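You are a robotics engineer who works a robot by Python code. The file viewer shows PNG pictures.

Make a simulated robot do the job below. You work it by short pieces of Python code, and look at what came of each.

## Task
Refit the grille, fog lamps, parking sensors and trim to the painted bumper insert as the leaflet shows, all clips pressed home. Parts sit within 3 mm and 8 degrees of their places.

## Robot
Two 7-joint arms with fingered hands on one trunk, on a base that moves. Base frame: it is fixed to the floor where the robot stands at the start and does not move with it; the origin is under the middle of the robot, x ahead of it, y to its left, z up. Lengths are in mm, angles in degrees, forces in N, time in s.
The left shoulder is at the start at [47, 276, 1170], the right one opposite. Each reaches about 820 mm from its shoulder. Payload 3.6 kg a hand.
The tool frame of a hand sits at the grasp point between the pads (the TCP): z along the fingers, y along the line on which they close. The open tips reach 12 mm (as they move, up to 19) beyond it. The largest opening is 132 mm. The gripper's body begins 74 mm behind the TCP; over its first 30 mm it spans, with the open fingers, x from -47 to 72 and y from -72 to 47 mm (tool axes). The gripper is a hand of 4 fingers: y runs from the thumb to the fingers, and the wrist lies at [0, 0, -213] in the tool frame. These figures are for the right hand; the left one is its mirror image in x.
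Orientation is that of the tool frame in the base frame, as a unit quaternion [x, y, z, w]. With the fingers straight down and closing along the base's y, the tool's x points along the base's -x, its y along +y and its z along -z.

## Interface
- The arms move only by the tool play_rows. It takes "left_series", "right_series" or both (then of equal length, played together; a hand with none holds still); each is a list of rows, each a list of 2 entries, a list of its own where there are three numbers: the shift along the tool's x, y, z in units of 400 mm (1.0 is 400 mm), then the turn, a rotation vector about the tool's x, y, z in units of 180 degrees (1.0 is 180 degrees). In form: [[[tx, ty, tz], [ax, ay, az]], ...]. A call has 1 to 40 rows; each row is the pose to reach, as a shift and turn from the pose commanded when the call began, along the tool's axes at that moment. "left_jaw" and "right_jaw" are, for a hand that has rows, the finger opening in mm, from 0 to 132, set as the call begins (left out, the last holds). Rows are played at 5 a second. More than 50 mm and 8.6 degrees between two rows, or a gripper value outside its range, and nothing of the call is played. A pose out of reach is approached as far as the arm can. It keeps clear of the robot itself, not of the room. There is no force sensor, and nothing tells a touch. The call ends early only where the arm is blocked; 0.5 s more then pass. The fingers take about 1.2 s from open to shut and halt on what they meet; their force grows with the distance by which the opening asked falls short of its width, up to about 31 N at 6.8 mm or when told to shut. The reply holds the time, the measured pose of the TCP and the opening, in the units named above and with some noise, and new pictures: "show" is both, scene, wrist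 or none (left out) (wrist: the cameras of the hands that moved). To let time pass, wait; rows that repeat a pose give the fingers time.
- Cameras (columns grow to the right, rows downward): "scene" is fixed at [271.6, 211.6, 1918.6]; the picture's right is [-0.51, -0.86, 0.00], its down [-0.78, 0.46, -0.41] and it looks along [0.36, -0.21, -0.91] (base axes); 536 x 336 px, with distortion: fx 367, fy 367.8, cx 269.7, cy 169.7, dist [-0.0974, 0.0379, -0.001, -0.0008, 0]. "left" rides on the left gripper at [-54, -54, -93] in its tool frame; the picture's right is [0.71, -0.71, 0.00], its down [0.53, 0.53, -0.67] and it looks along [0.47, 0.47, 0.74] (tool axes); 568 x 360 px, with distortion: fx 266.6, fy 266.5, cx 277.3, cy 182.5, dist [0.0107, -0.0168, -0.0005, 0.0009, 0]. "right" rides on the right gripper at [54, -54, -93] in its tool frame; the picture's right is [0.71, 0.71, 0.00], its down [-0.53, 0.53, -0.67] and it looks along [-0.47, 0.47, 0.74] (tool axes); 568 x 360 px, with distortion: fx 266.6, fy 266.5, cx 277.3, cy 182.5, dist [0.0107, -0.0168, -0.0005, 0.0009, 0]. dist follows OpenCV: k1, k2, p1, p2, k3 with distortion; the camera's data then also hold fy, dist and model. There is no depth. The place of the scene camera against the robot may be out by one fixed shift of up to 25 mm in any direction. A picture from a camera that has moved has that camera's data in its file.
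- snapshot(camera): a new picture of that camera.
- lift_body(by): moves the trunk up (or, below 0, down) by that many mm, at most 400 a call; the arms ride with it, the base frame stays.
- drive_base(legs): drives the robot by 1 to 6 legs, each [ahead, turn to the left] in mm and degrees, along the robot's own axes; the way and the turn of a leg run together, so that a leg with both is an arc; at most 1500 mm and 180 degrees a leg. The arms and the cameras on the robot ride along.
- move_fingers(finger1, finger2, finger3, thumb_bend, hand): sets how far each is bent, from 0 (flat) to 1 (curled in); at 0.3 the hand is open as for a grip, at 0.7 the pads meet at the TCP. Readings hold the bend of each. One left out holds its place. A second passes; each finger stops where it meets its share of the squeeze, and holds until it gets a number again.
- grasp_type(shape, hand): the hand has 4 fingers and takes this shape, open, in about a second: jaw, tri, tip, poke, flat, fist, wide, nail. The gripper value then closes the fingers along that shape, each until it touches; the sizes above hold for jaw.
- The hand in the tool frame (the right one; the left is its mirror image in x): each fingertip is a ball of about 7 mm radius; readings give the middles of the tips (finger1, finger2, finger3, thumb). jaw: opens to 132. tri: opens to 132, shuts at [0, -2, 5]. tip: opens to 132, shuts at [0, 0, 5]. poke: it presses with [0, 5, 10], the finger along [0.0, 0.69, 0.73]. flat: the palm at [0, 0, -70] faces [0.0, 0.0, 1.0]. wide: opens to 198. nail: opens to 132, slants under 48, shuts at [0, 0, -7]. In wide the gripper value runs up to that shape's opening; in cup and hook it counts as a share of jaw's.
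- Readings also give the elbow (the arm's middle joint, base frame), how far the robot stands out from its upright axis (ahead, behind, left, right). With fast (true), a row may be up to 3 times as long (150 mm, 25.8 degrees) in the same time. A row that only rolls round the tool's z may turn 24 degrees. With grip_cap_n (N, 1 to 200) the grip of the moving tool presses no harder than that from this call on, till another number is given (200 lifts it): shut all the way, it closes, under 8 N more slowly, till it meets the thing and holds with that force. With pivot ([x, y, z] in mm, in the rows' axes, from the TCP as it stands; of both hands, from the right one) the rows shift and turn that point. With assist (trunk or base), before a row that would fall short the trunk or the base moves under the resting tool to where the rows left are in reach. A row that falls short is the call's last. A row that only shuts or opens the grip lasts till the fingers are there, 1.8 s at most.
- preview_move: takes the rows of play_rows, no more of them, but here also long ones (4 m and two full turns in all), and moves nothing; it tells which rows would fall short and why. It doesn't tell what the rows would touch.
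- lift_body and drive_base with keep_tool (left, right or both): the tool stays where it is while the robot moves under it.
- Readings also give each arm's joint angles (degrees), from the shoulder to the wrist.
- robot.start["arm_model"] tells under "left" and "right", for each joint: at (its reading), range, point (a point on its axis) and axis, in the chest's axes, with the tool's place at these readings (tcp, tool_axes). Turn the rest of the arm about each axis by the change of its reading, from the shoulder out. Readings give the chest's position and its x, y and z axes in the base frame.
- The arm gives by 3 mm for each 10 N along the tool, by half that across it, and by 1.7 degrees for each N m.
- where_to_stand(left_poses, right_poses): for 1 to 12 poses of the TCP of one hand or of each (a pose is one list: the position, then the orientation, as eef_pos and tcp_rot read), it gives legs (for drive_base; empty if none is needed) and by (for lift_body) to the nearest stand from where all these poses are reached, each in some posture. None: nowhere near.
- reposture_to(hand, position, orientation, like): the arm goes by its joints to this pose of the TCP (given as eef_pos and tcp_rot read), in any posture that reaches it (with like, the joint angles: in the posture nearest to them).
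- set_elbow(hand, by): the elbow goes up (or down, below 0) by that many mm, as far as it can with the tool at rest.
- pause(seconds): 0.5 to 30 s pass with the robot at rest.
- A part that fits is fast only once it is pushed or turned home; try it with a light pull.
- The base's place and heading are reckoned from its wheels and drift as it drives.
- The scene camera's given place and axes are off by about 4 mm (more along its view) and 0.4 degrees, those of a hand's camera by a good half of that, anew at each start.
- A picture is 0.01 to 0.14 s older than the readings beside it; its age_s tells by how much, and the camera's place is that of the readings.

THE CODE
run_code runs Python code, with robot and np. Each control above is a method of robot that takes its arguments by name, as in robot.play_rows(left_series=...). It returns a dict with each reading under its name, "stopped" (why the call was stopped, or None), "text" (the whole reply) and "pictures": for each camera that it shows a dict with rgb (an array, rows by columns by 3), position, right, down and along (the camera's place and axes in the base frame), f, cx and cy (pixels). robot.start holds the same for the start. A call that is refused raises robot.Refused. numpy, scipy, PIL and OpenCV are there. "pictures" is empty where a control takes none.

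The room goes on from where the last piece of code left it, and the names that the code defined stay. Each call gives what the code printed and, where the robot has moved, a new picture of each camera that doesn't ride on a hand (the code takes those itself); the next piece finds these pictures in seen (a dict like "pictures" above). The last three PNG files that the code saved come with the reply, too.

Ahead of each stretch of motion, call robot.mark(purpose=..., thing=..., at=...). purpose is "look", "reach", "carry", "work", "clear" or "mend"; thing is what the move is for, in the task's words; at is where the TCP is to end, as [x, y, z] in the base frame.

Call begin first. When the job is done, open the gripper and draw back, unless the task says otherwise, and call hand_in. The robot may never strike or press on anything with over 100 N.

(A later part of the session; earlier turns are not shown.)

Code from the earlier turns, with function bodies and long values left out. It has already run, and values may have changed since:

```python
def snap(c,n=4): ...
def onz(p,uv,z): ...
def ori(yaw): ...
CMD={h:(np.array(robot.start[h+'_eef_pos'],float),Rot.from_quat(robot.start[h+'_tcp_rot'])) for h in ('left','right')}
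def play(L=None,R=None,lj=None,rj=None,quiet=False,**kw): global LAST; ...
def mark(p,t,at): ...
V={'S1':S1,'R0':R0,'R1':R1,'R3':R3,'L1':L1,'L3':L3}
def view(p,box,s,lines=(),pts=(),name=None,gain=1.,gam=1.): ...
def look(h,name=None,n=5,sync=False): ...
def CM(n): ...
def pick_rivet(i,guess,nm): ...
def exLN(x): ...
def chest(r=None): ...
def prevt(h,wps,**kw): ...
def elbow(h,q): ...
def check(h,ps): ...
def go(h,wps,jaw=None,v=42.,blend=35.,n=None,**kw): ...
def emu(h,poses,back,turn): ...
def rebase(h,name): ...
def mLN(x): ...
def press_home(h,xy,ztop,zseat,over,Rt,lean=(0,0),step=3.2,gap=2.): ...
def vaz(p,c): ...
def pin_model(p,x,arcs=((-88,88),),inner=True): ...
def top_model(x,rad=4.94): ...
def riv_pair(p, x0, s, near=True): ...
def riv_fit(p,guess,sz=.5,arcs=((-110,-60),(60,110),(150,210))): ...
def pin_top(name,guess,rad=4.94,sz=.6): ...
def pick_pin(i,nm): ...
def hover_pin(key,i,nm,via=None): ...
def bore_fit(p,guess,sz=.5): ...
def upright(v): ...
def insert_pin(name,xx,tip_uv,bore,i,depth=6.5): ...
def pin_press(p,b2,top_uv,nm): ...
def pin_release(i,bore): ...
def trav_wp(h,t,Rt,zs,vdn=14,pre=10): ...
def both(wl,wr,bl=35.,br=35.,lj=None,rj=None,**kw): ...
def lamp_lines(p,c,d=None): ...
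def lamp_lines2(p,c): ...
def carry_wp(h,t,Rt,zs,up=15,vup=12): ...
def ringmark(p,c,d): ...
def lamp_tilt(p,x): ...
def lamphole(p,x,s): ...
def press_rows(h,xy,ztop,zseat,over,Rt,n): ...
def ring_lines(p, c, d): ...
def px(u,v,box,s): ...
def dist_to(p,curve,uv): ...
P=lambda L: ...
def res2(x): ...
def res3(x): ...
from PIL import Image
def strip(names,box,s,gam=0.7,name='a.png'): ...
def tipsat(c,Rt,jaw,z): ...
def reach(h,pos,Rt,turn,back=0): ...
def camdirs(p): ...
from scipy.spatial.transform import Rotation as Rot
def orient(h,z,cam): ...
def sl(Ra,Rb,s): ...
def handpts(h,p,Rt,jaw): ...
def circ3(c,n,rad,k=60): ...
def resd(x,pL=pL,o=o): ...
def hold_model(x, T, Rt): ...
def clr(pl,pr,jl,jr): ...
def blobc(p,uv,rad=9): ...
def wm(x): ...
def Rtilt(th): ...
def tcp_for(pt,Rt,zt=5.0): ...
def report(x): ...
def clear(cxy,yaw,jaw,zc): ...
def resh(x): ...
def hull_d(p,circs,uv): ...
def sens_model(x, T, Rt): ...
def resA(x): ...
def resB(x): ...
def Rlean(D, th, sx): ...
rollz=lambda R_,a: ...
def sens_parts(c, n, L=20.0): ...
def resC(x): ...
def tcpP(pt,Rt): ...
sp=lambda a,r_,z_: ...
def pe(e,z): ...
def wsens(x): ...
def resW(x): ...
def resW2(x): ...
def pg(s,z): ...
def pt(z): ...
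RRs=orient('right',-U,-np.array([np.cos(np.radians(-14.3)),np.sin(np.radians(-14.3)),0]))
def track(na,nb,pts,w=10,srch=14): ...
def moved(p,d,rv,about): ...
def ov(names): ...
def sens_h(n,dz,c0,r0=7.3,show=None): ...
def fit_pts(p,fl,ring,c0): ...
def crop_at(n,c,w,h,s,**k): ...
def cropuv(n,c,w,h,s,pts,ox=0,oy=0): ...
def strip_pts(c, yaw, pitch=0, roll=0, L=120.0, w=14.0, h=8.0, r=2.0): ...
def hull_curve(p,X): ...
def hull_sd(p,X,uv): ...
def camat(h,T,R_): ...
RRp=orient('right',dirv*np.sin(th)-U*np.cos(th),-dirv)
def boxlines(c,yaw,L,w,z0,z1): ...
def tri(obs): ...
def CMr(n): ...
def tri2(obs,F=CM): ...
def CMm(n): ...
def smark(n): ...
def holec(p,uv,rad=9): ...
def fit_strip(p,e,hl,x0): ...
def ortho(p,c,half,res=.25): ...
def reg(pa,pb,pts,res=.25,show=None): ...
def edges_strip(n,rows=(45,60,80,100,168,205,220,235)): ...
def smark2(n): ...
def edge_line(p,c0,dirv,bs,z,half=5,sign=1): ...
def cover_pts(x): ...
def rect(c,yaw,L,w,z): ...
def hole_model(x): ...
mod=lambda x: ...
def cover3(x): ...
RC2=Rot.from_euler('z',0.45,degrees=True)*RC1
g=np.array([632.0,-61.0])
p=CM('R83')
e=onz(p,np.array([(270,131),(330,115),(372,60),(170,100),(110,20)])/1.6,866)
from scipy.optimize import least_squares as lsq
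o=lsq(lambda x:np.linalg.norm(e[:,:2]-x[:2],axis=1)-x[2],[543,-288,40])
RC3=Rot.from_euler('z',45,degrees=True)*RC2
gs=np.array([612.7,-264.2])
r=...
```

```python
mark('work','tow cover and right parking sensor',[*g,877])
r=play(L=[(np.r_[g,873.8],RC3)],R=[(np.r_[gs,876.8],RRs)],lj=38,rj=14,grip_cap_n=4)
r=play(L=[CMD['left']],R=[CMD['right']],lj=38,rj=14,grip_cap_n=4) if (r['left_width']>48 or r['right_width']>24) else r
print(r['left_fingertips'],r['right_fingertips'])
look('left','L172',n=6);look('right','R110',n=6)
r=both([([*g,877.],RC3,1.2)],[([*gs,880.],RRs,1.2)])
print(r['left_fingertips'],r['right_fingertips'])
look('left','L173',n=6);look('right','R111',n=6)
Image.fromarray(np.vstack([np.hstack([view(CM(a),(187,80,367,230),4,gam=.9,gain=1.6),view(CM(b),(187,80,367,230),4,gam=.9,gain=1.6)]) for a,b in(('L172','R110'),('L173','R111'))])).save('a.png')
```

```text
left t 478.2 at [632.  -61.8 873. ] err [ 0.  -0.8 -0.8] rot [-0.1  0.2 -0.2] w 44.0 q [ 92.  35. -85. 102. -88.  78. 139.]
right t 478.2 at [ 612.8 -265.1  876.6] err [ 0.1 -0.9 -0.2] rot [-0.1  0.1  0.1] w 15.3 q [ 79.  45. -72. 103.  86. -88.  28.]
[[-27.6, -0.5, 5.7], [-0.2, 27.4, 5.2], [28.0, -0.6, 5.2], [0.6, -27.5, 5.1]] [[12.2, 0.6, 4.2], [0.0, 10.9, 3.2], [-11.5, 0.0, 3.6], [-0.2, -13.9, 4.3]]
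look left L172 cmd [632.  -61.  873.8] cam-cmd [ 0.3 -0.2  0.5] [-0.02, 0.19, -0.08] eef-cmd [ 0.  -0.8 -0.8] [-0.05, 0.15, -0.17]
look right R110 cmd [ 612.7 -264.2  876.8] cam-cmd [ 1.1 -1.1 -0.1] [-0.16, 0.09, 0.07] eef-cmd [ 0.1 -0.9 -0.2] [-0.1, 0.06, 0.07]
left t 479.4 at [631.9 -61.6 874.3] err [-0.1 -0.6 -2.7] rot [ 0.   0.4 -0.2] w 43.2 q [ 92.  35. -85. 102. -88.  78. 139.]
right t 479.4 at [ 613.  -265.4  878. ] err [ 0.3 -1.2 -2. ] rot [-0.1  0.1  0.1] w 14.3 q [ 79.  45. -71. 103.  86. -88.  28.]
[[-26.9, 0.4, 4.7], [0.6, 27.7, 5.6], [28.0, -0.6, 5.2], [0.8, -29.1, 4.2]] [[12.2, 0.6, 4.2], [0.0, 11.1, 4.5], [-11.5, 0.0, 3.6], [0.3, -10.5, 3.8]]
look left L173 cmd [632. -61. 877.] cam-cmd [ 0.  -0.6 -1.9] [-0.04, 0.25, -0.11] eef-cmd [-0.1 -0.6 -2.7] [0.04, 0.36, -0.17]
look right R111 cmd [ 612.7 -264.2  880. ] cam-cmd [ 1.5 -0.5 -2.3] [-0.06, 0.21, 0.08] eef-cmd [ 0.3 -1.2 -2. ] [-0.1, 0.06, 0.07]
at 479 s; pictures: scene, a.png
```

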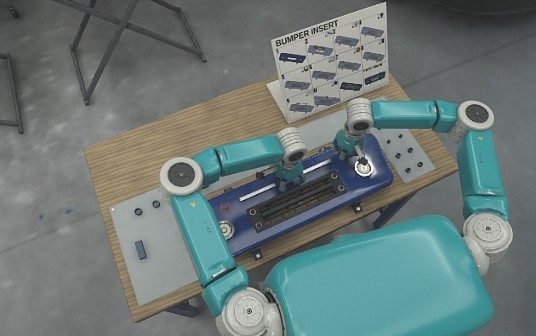

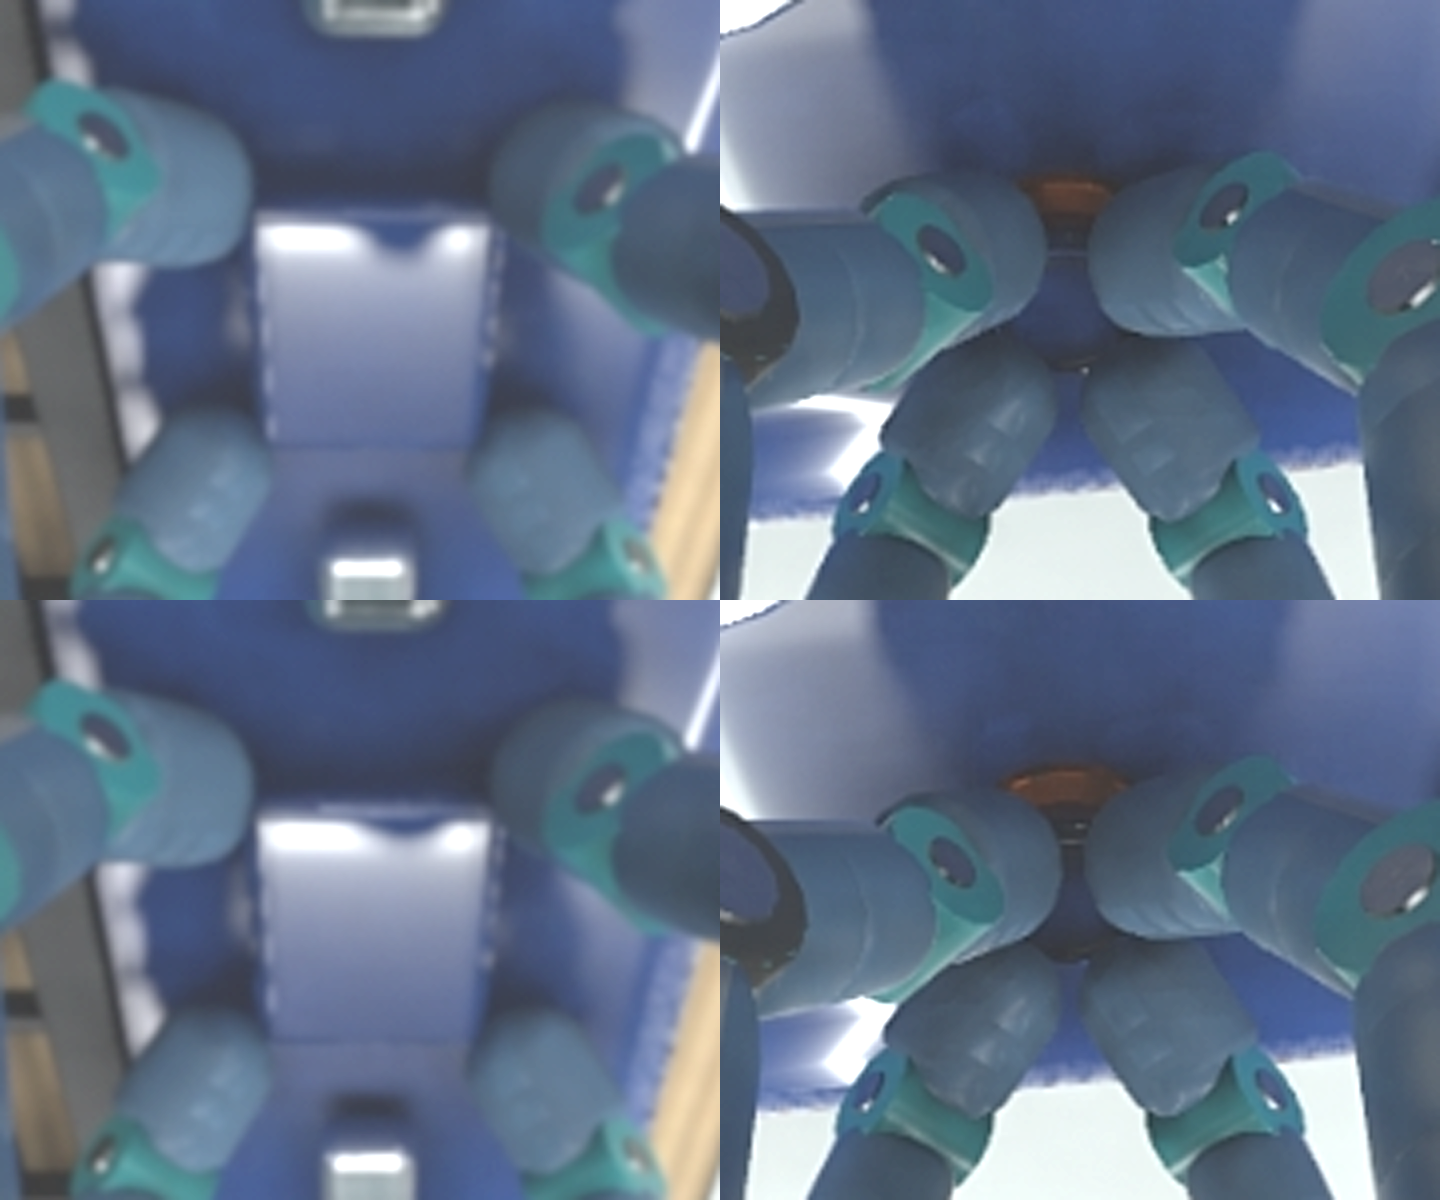

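```python
mark('clear','hands',[560,300,1000])
r=play(L=[(np.r_[g,876.],RC3),(np.r_[g,876.3],RC3),(np.r_[g,878.],RC3),(np.r_[g,884.],RC3),(np.r_[g,896.],RC3),(np.r_[g,912.],RC3)],
       R=[(np.r_[gs,879.],RRs),(np.r_[gs,879.3],RRs),(np.r_[gs,881.],RRs),(np.r_[gs,887.],RRs),(np.r_[gs,899.],RRs),(np.r_[gs,915.],RRs)],lj=56,rj=36)
look('left','L174',n=6);look('right','R112',n=6)
RLe=ori(100.)
wl=[([628,-40,965],RC3),([560,310,1010],RLe)];wr=[([606,-275,965],RRs),([520,-420,1010],RRs)]
print(prevt('left',wl),prevt('right',wr))
r=both(wl,wr,lj=80,rj=80,grip_cap_n=200)
look('left','L175',n=6);look('right','R113',n=6)
sc=snap('scene',10);V['S4']=sc
view(sc,(100,90,460,320),4,name='a.png',gam=.85)
Image.fromarray(np.vstack([view(CM('L174'),(0,0,568,300),2,gam=.8),view(CM('R112'),(0,0,568,300),2,gam=.8)])).save('b.png')
```

```text
left t 481.0 at [632.2 -60.7 910.7] err [ 0.2  0.3 -1.3] rot [-0.   0.3 -0.2] w 54.6 q [ 95.  37. -82. 103. -84.  80. 138.]
right t 481.0 at [ 612.3 -265.1  914. ] err [-0.4 -0.9 -1. ] rot [0.1 0.1 0.1] w 36.4 q [ 82.  46. -69. 104.  90. -91.  28.]
look left L174 cmd [632. -61. 912.] cam-cmd [ 0.5  0.6 -0.4] [0.02, 0.21, -0.01] eef-cmd [ 0.2  0.3 -1.3] [-0.01, 0.26, -0.17]
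look right R112 cmd [ 612.7 -264.2  915. ] cam-cmd [-0.1 -0.8 -1.3] [0.13, 0.11, 0.05] eef-cmd [-0.4 -0.9 -1. ] [0.06, 0.1, 0.07]
every row is in reach every row is in reach
left t 484.4 at [ 559.7  308.4 1008.7] err [-0.3 -1.6 -1.3] rot [ 0.   0.4 -0. ] w 79.2 q [ 84. 120. -69. 142. -66.  85.  66.]
right t 484.4 at [ 520.3 -419.7 1008.6] err [ 0.3  0.3 -1.4] rot [-0.1  0.1  0.1] w 79.5 q [ 79.  80. -57. 118. 104. -97.  11.]
look left L175 cmd [ 560.  310. 1010.] cam-cmd [ 2.5 -0.  -0.1] [0.01, 0.36, 0.13] eef-cmd [-0.3 -1.6 -1.3] [0.05, 0.41, -0.02]
look right R113 cmd [ 520. -420. 1010.] cam-cmd [ 0.7  0.5 -1.6] [-0.05, 0.05, -0.04] eef-cmd [ 0.3  0.3 -1.4] [-0.1, 0.06, 0.07]
at 484 s; pictures: scene, a.png, b.png
```

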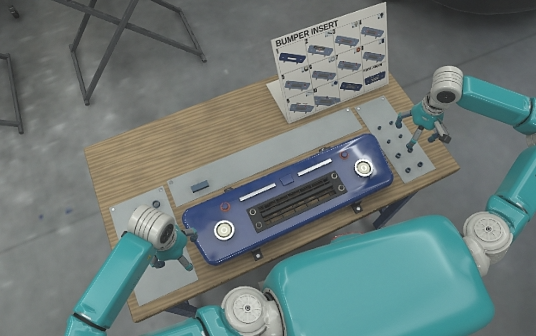

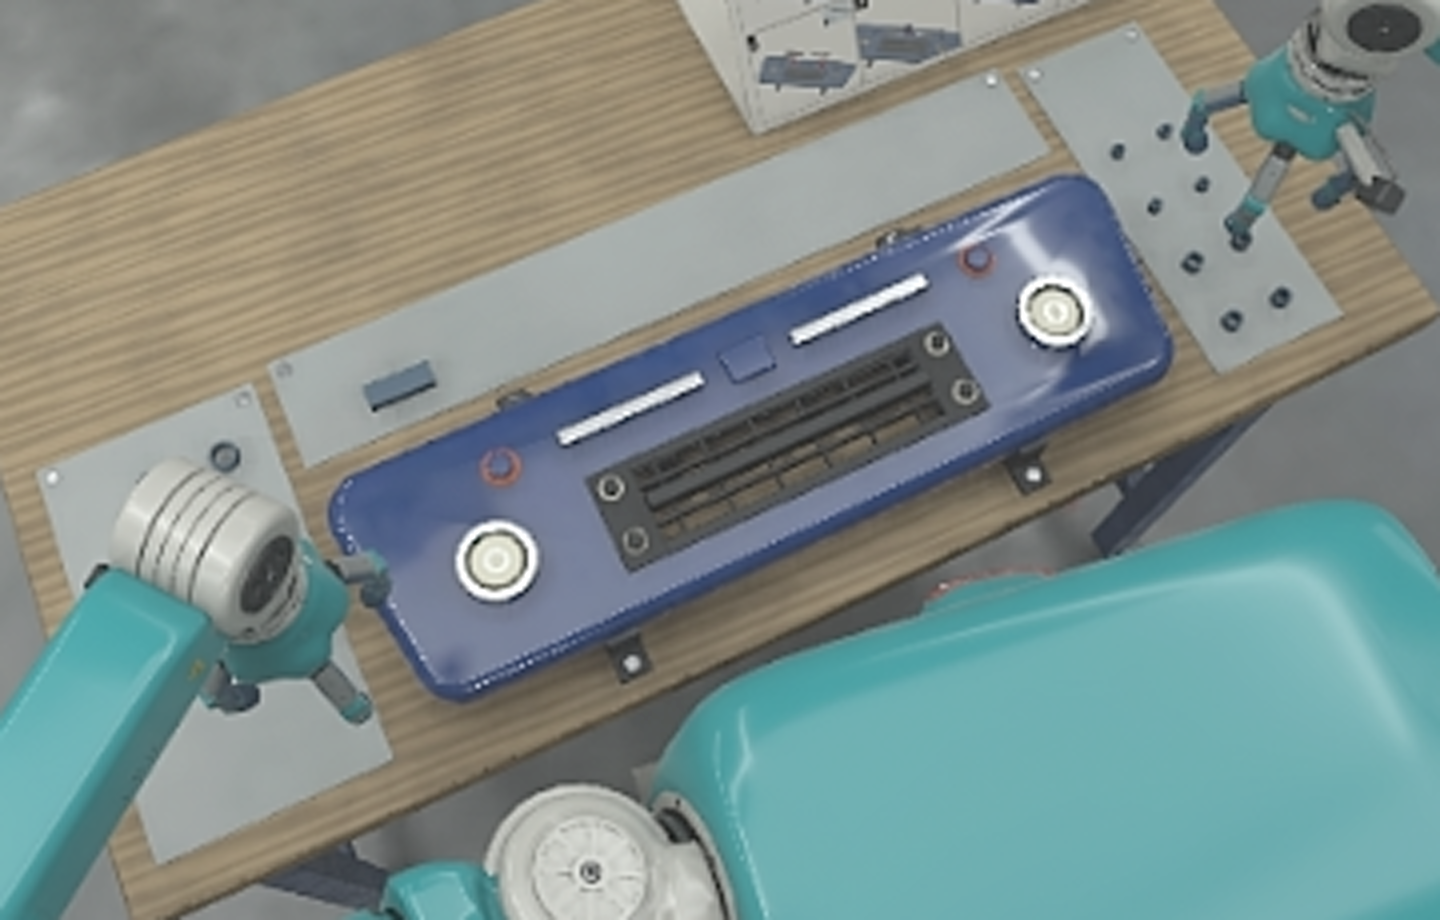

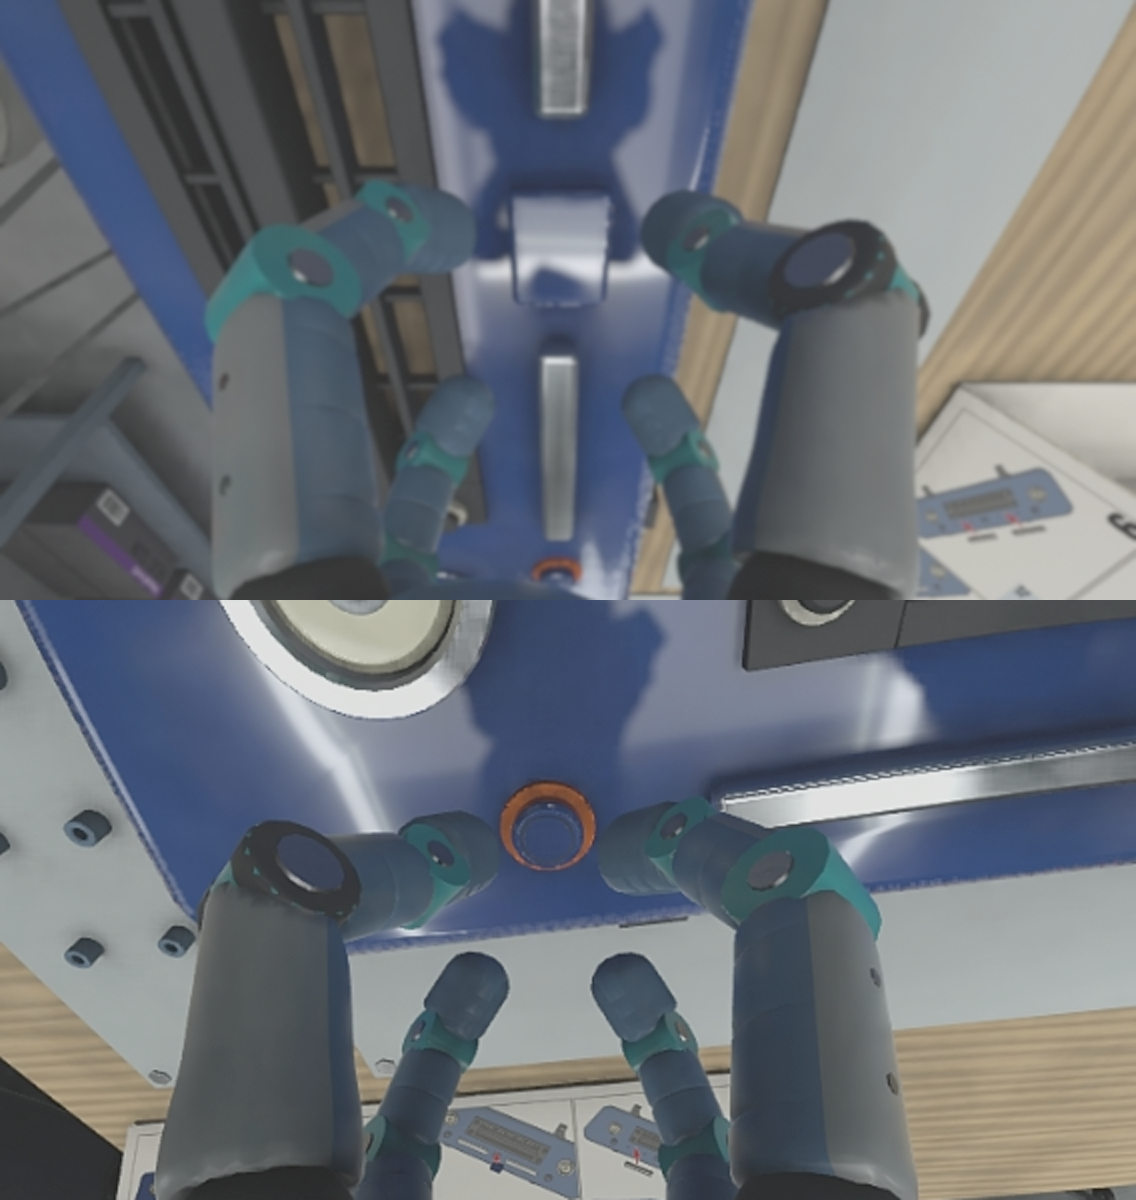

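```python
Image.fromarray(np.vstack([view(V['S0'],(70,0,470,330),2.4,gam=.9),view(V['S4'],(70,0,470,330),2.4,gam=.9)])).save('a.png')
Image.fromarray(np.vstack([view(CM('L175'),(0,0,568,300),2,gam=.8),view(CM('R113'),(0,0,568,300),2,gam=.8)])).save('b.png')
```

```text
at 484 s; pictures: a.png, b.png
```

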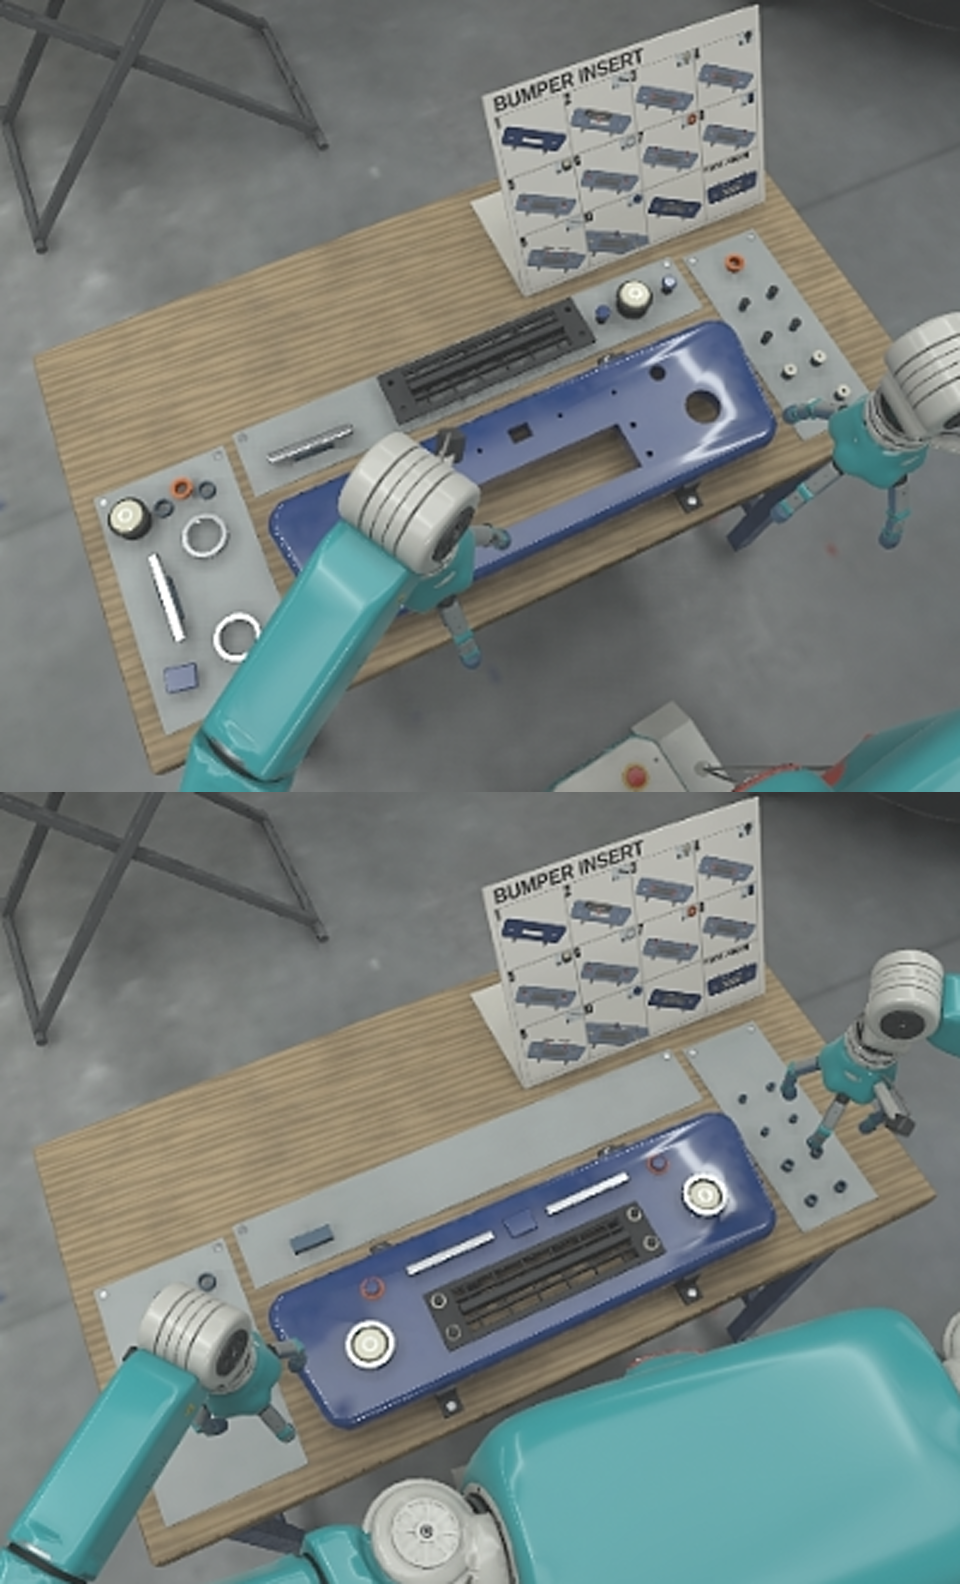

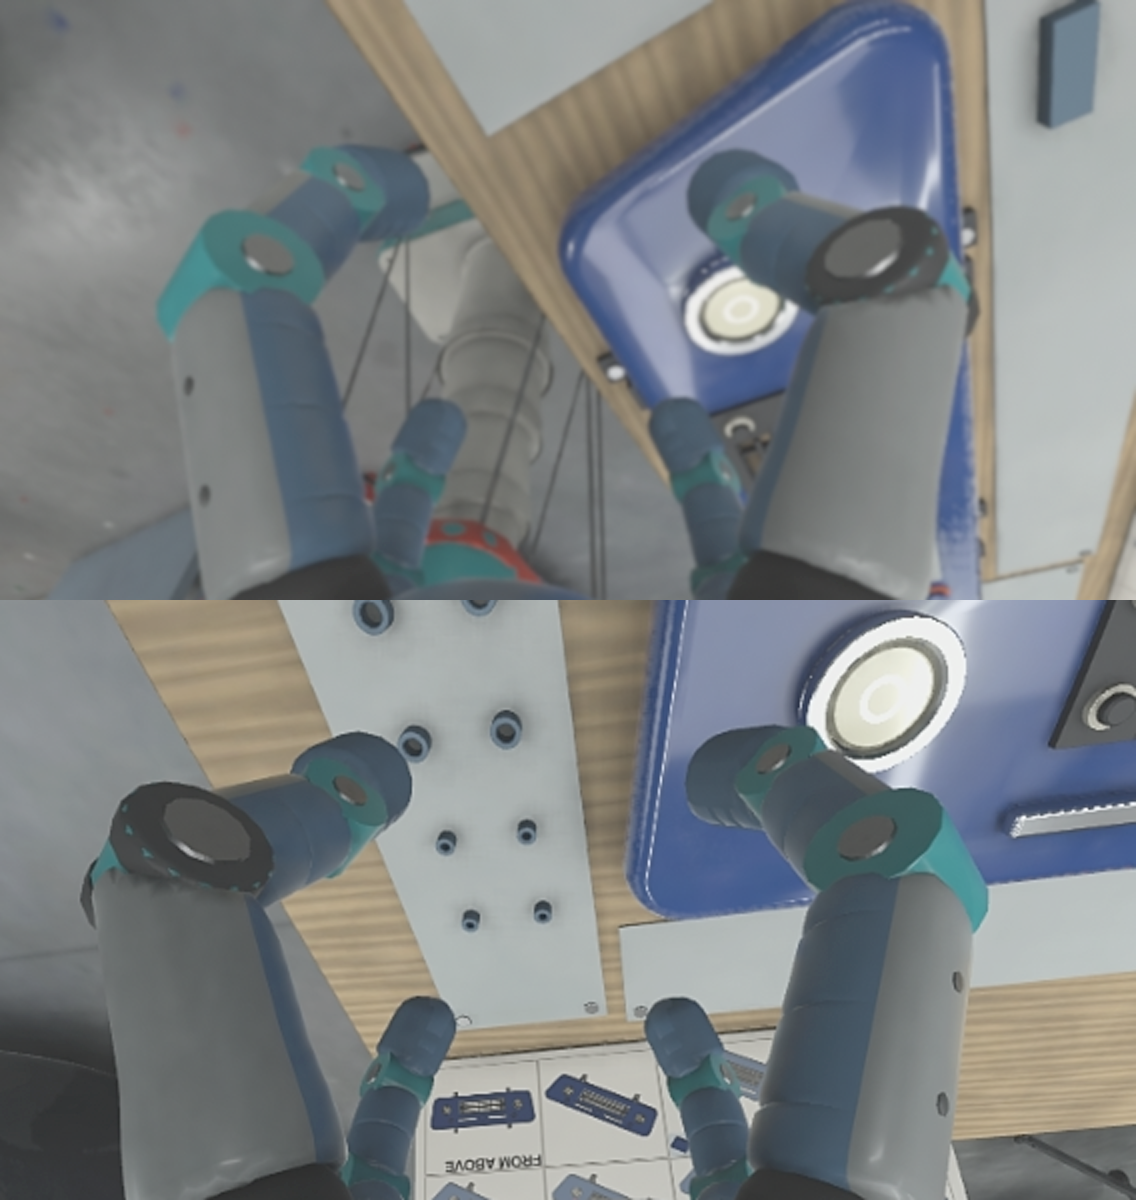

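Request:
hand_in()

```text
Handed in.
```

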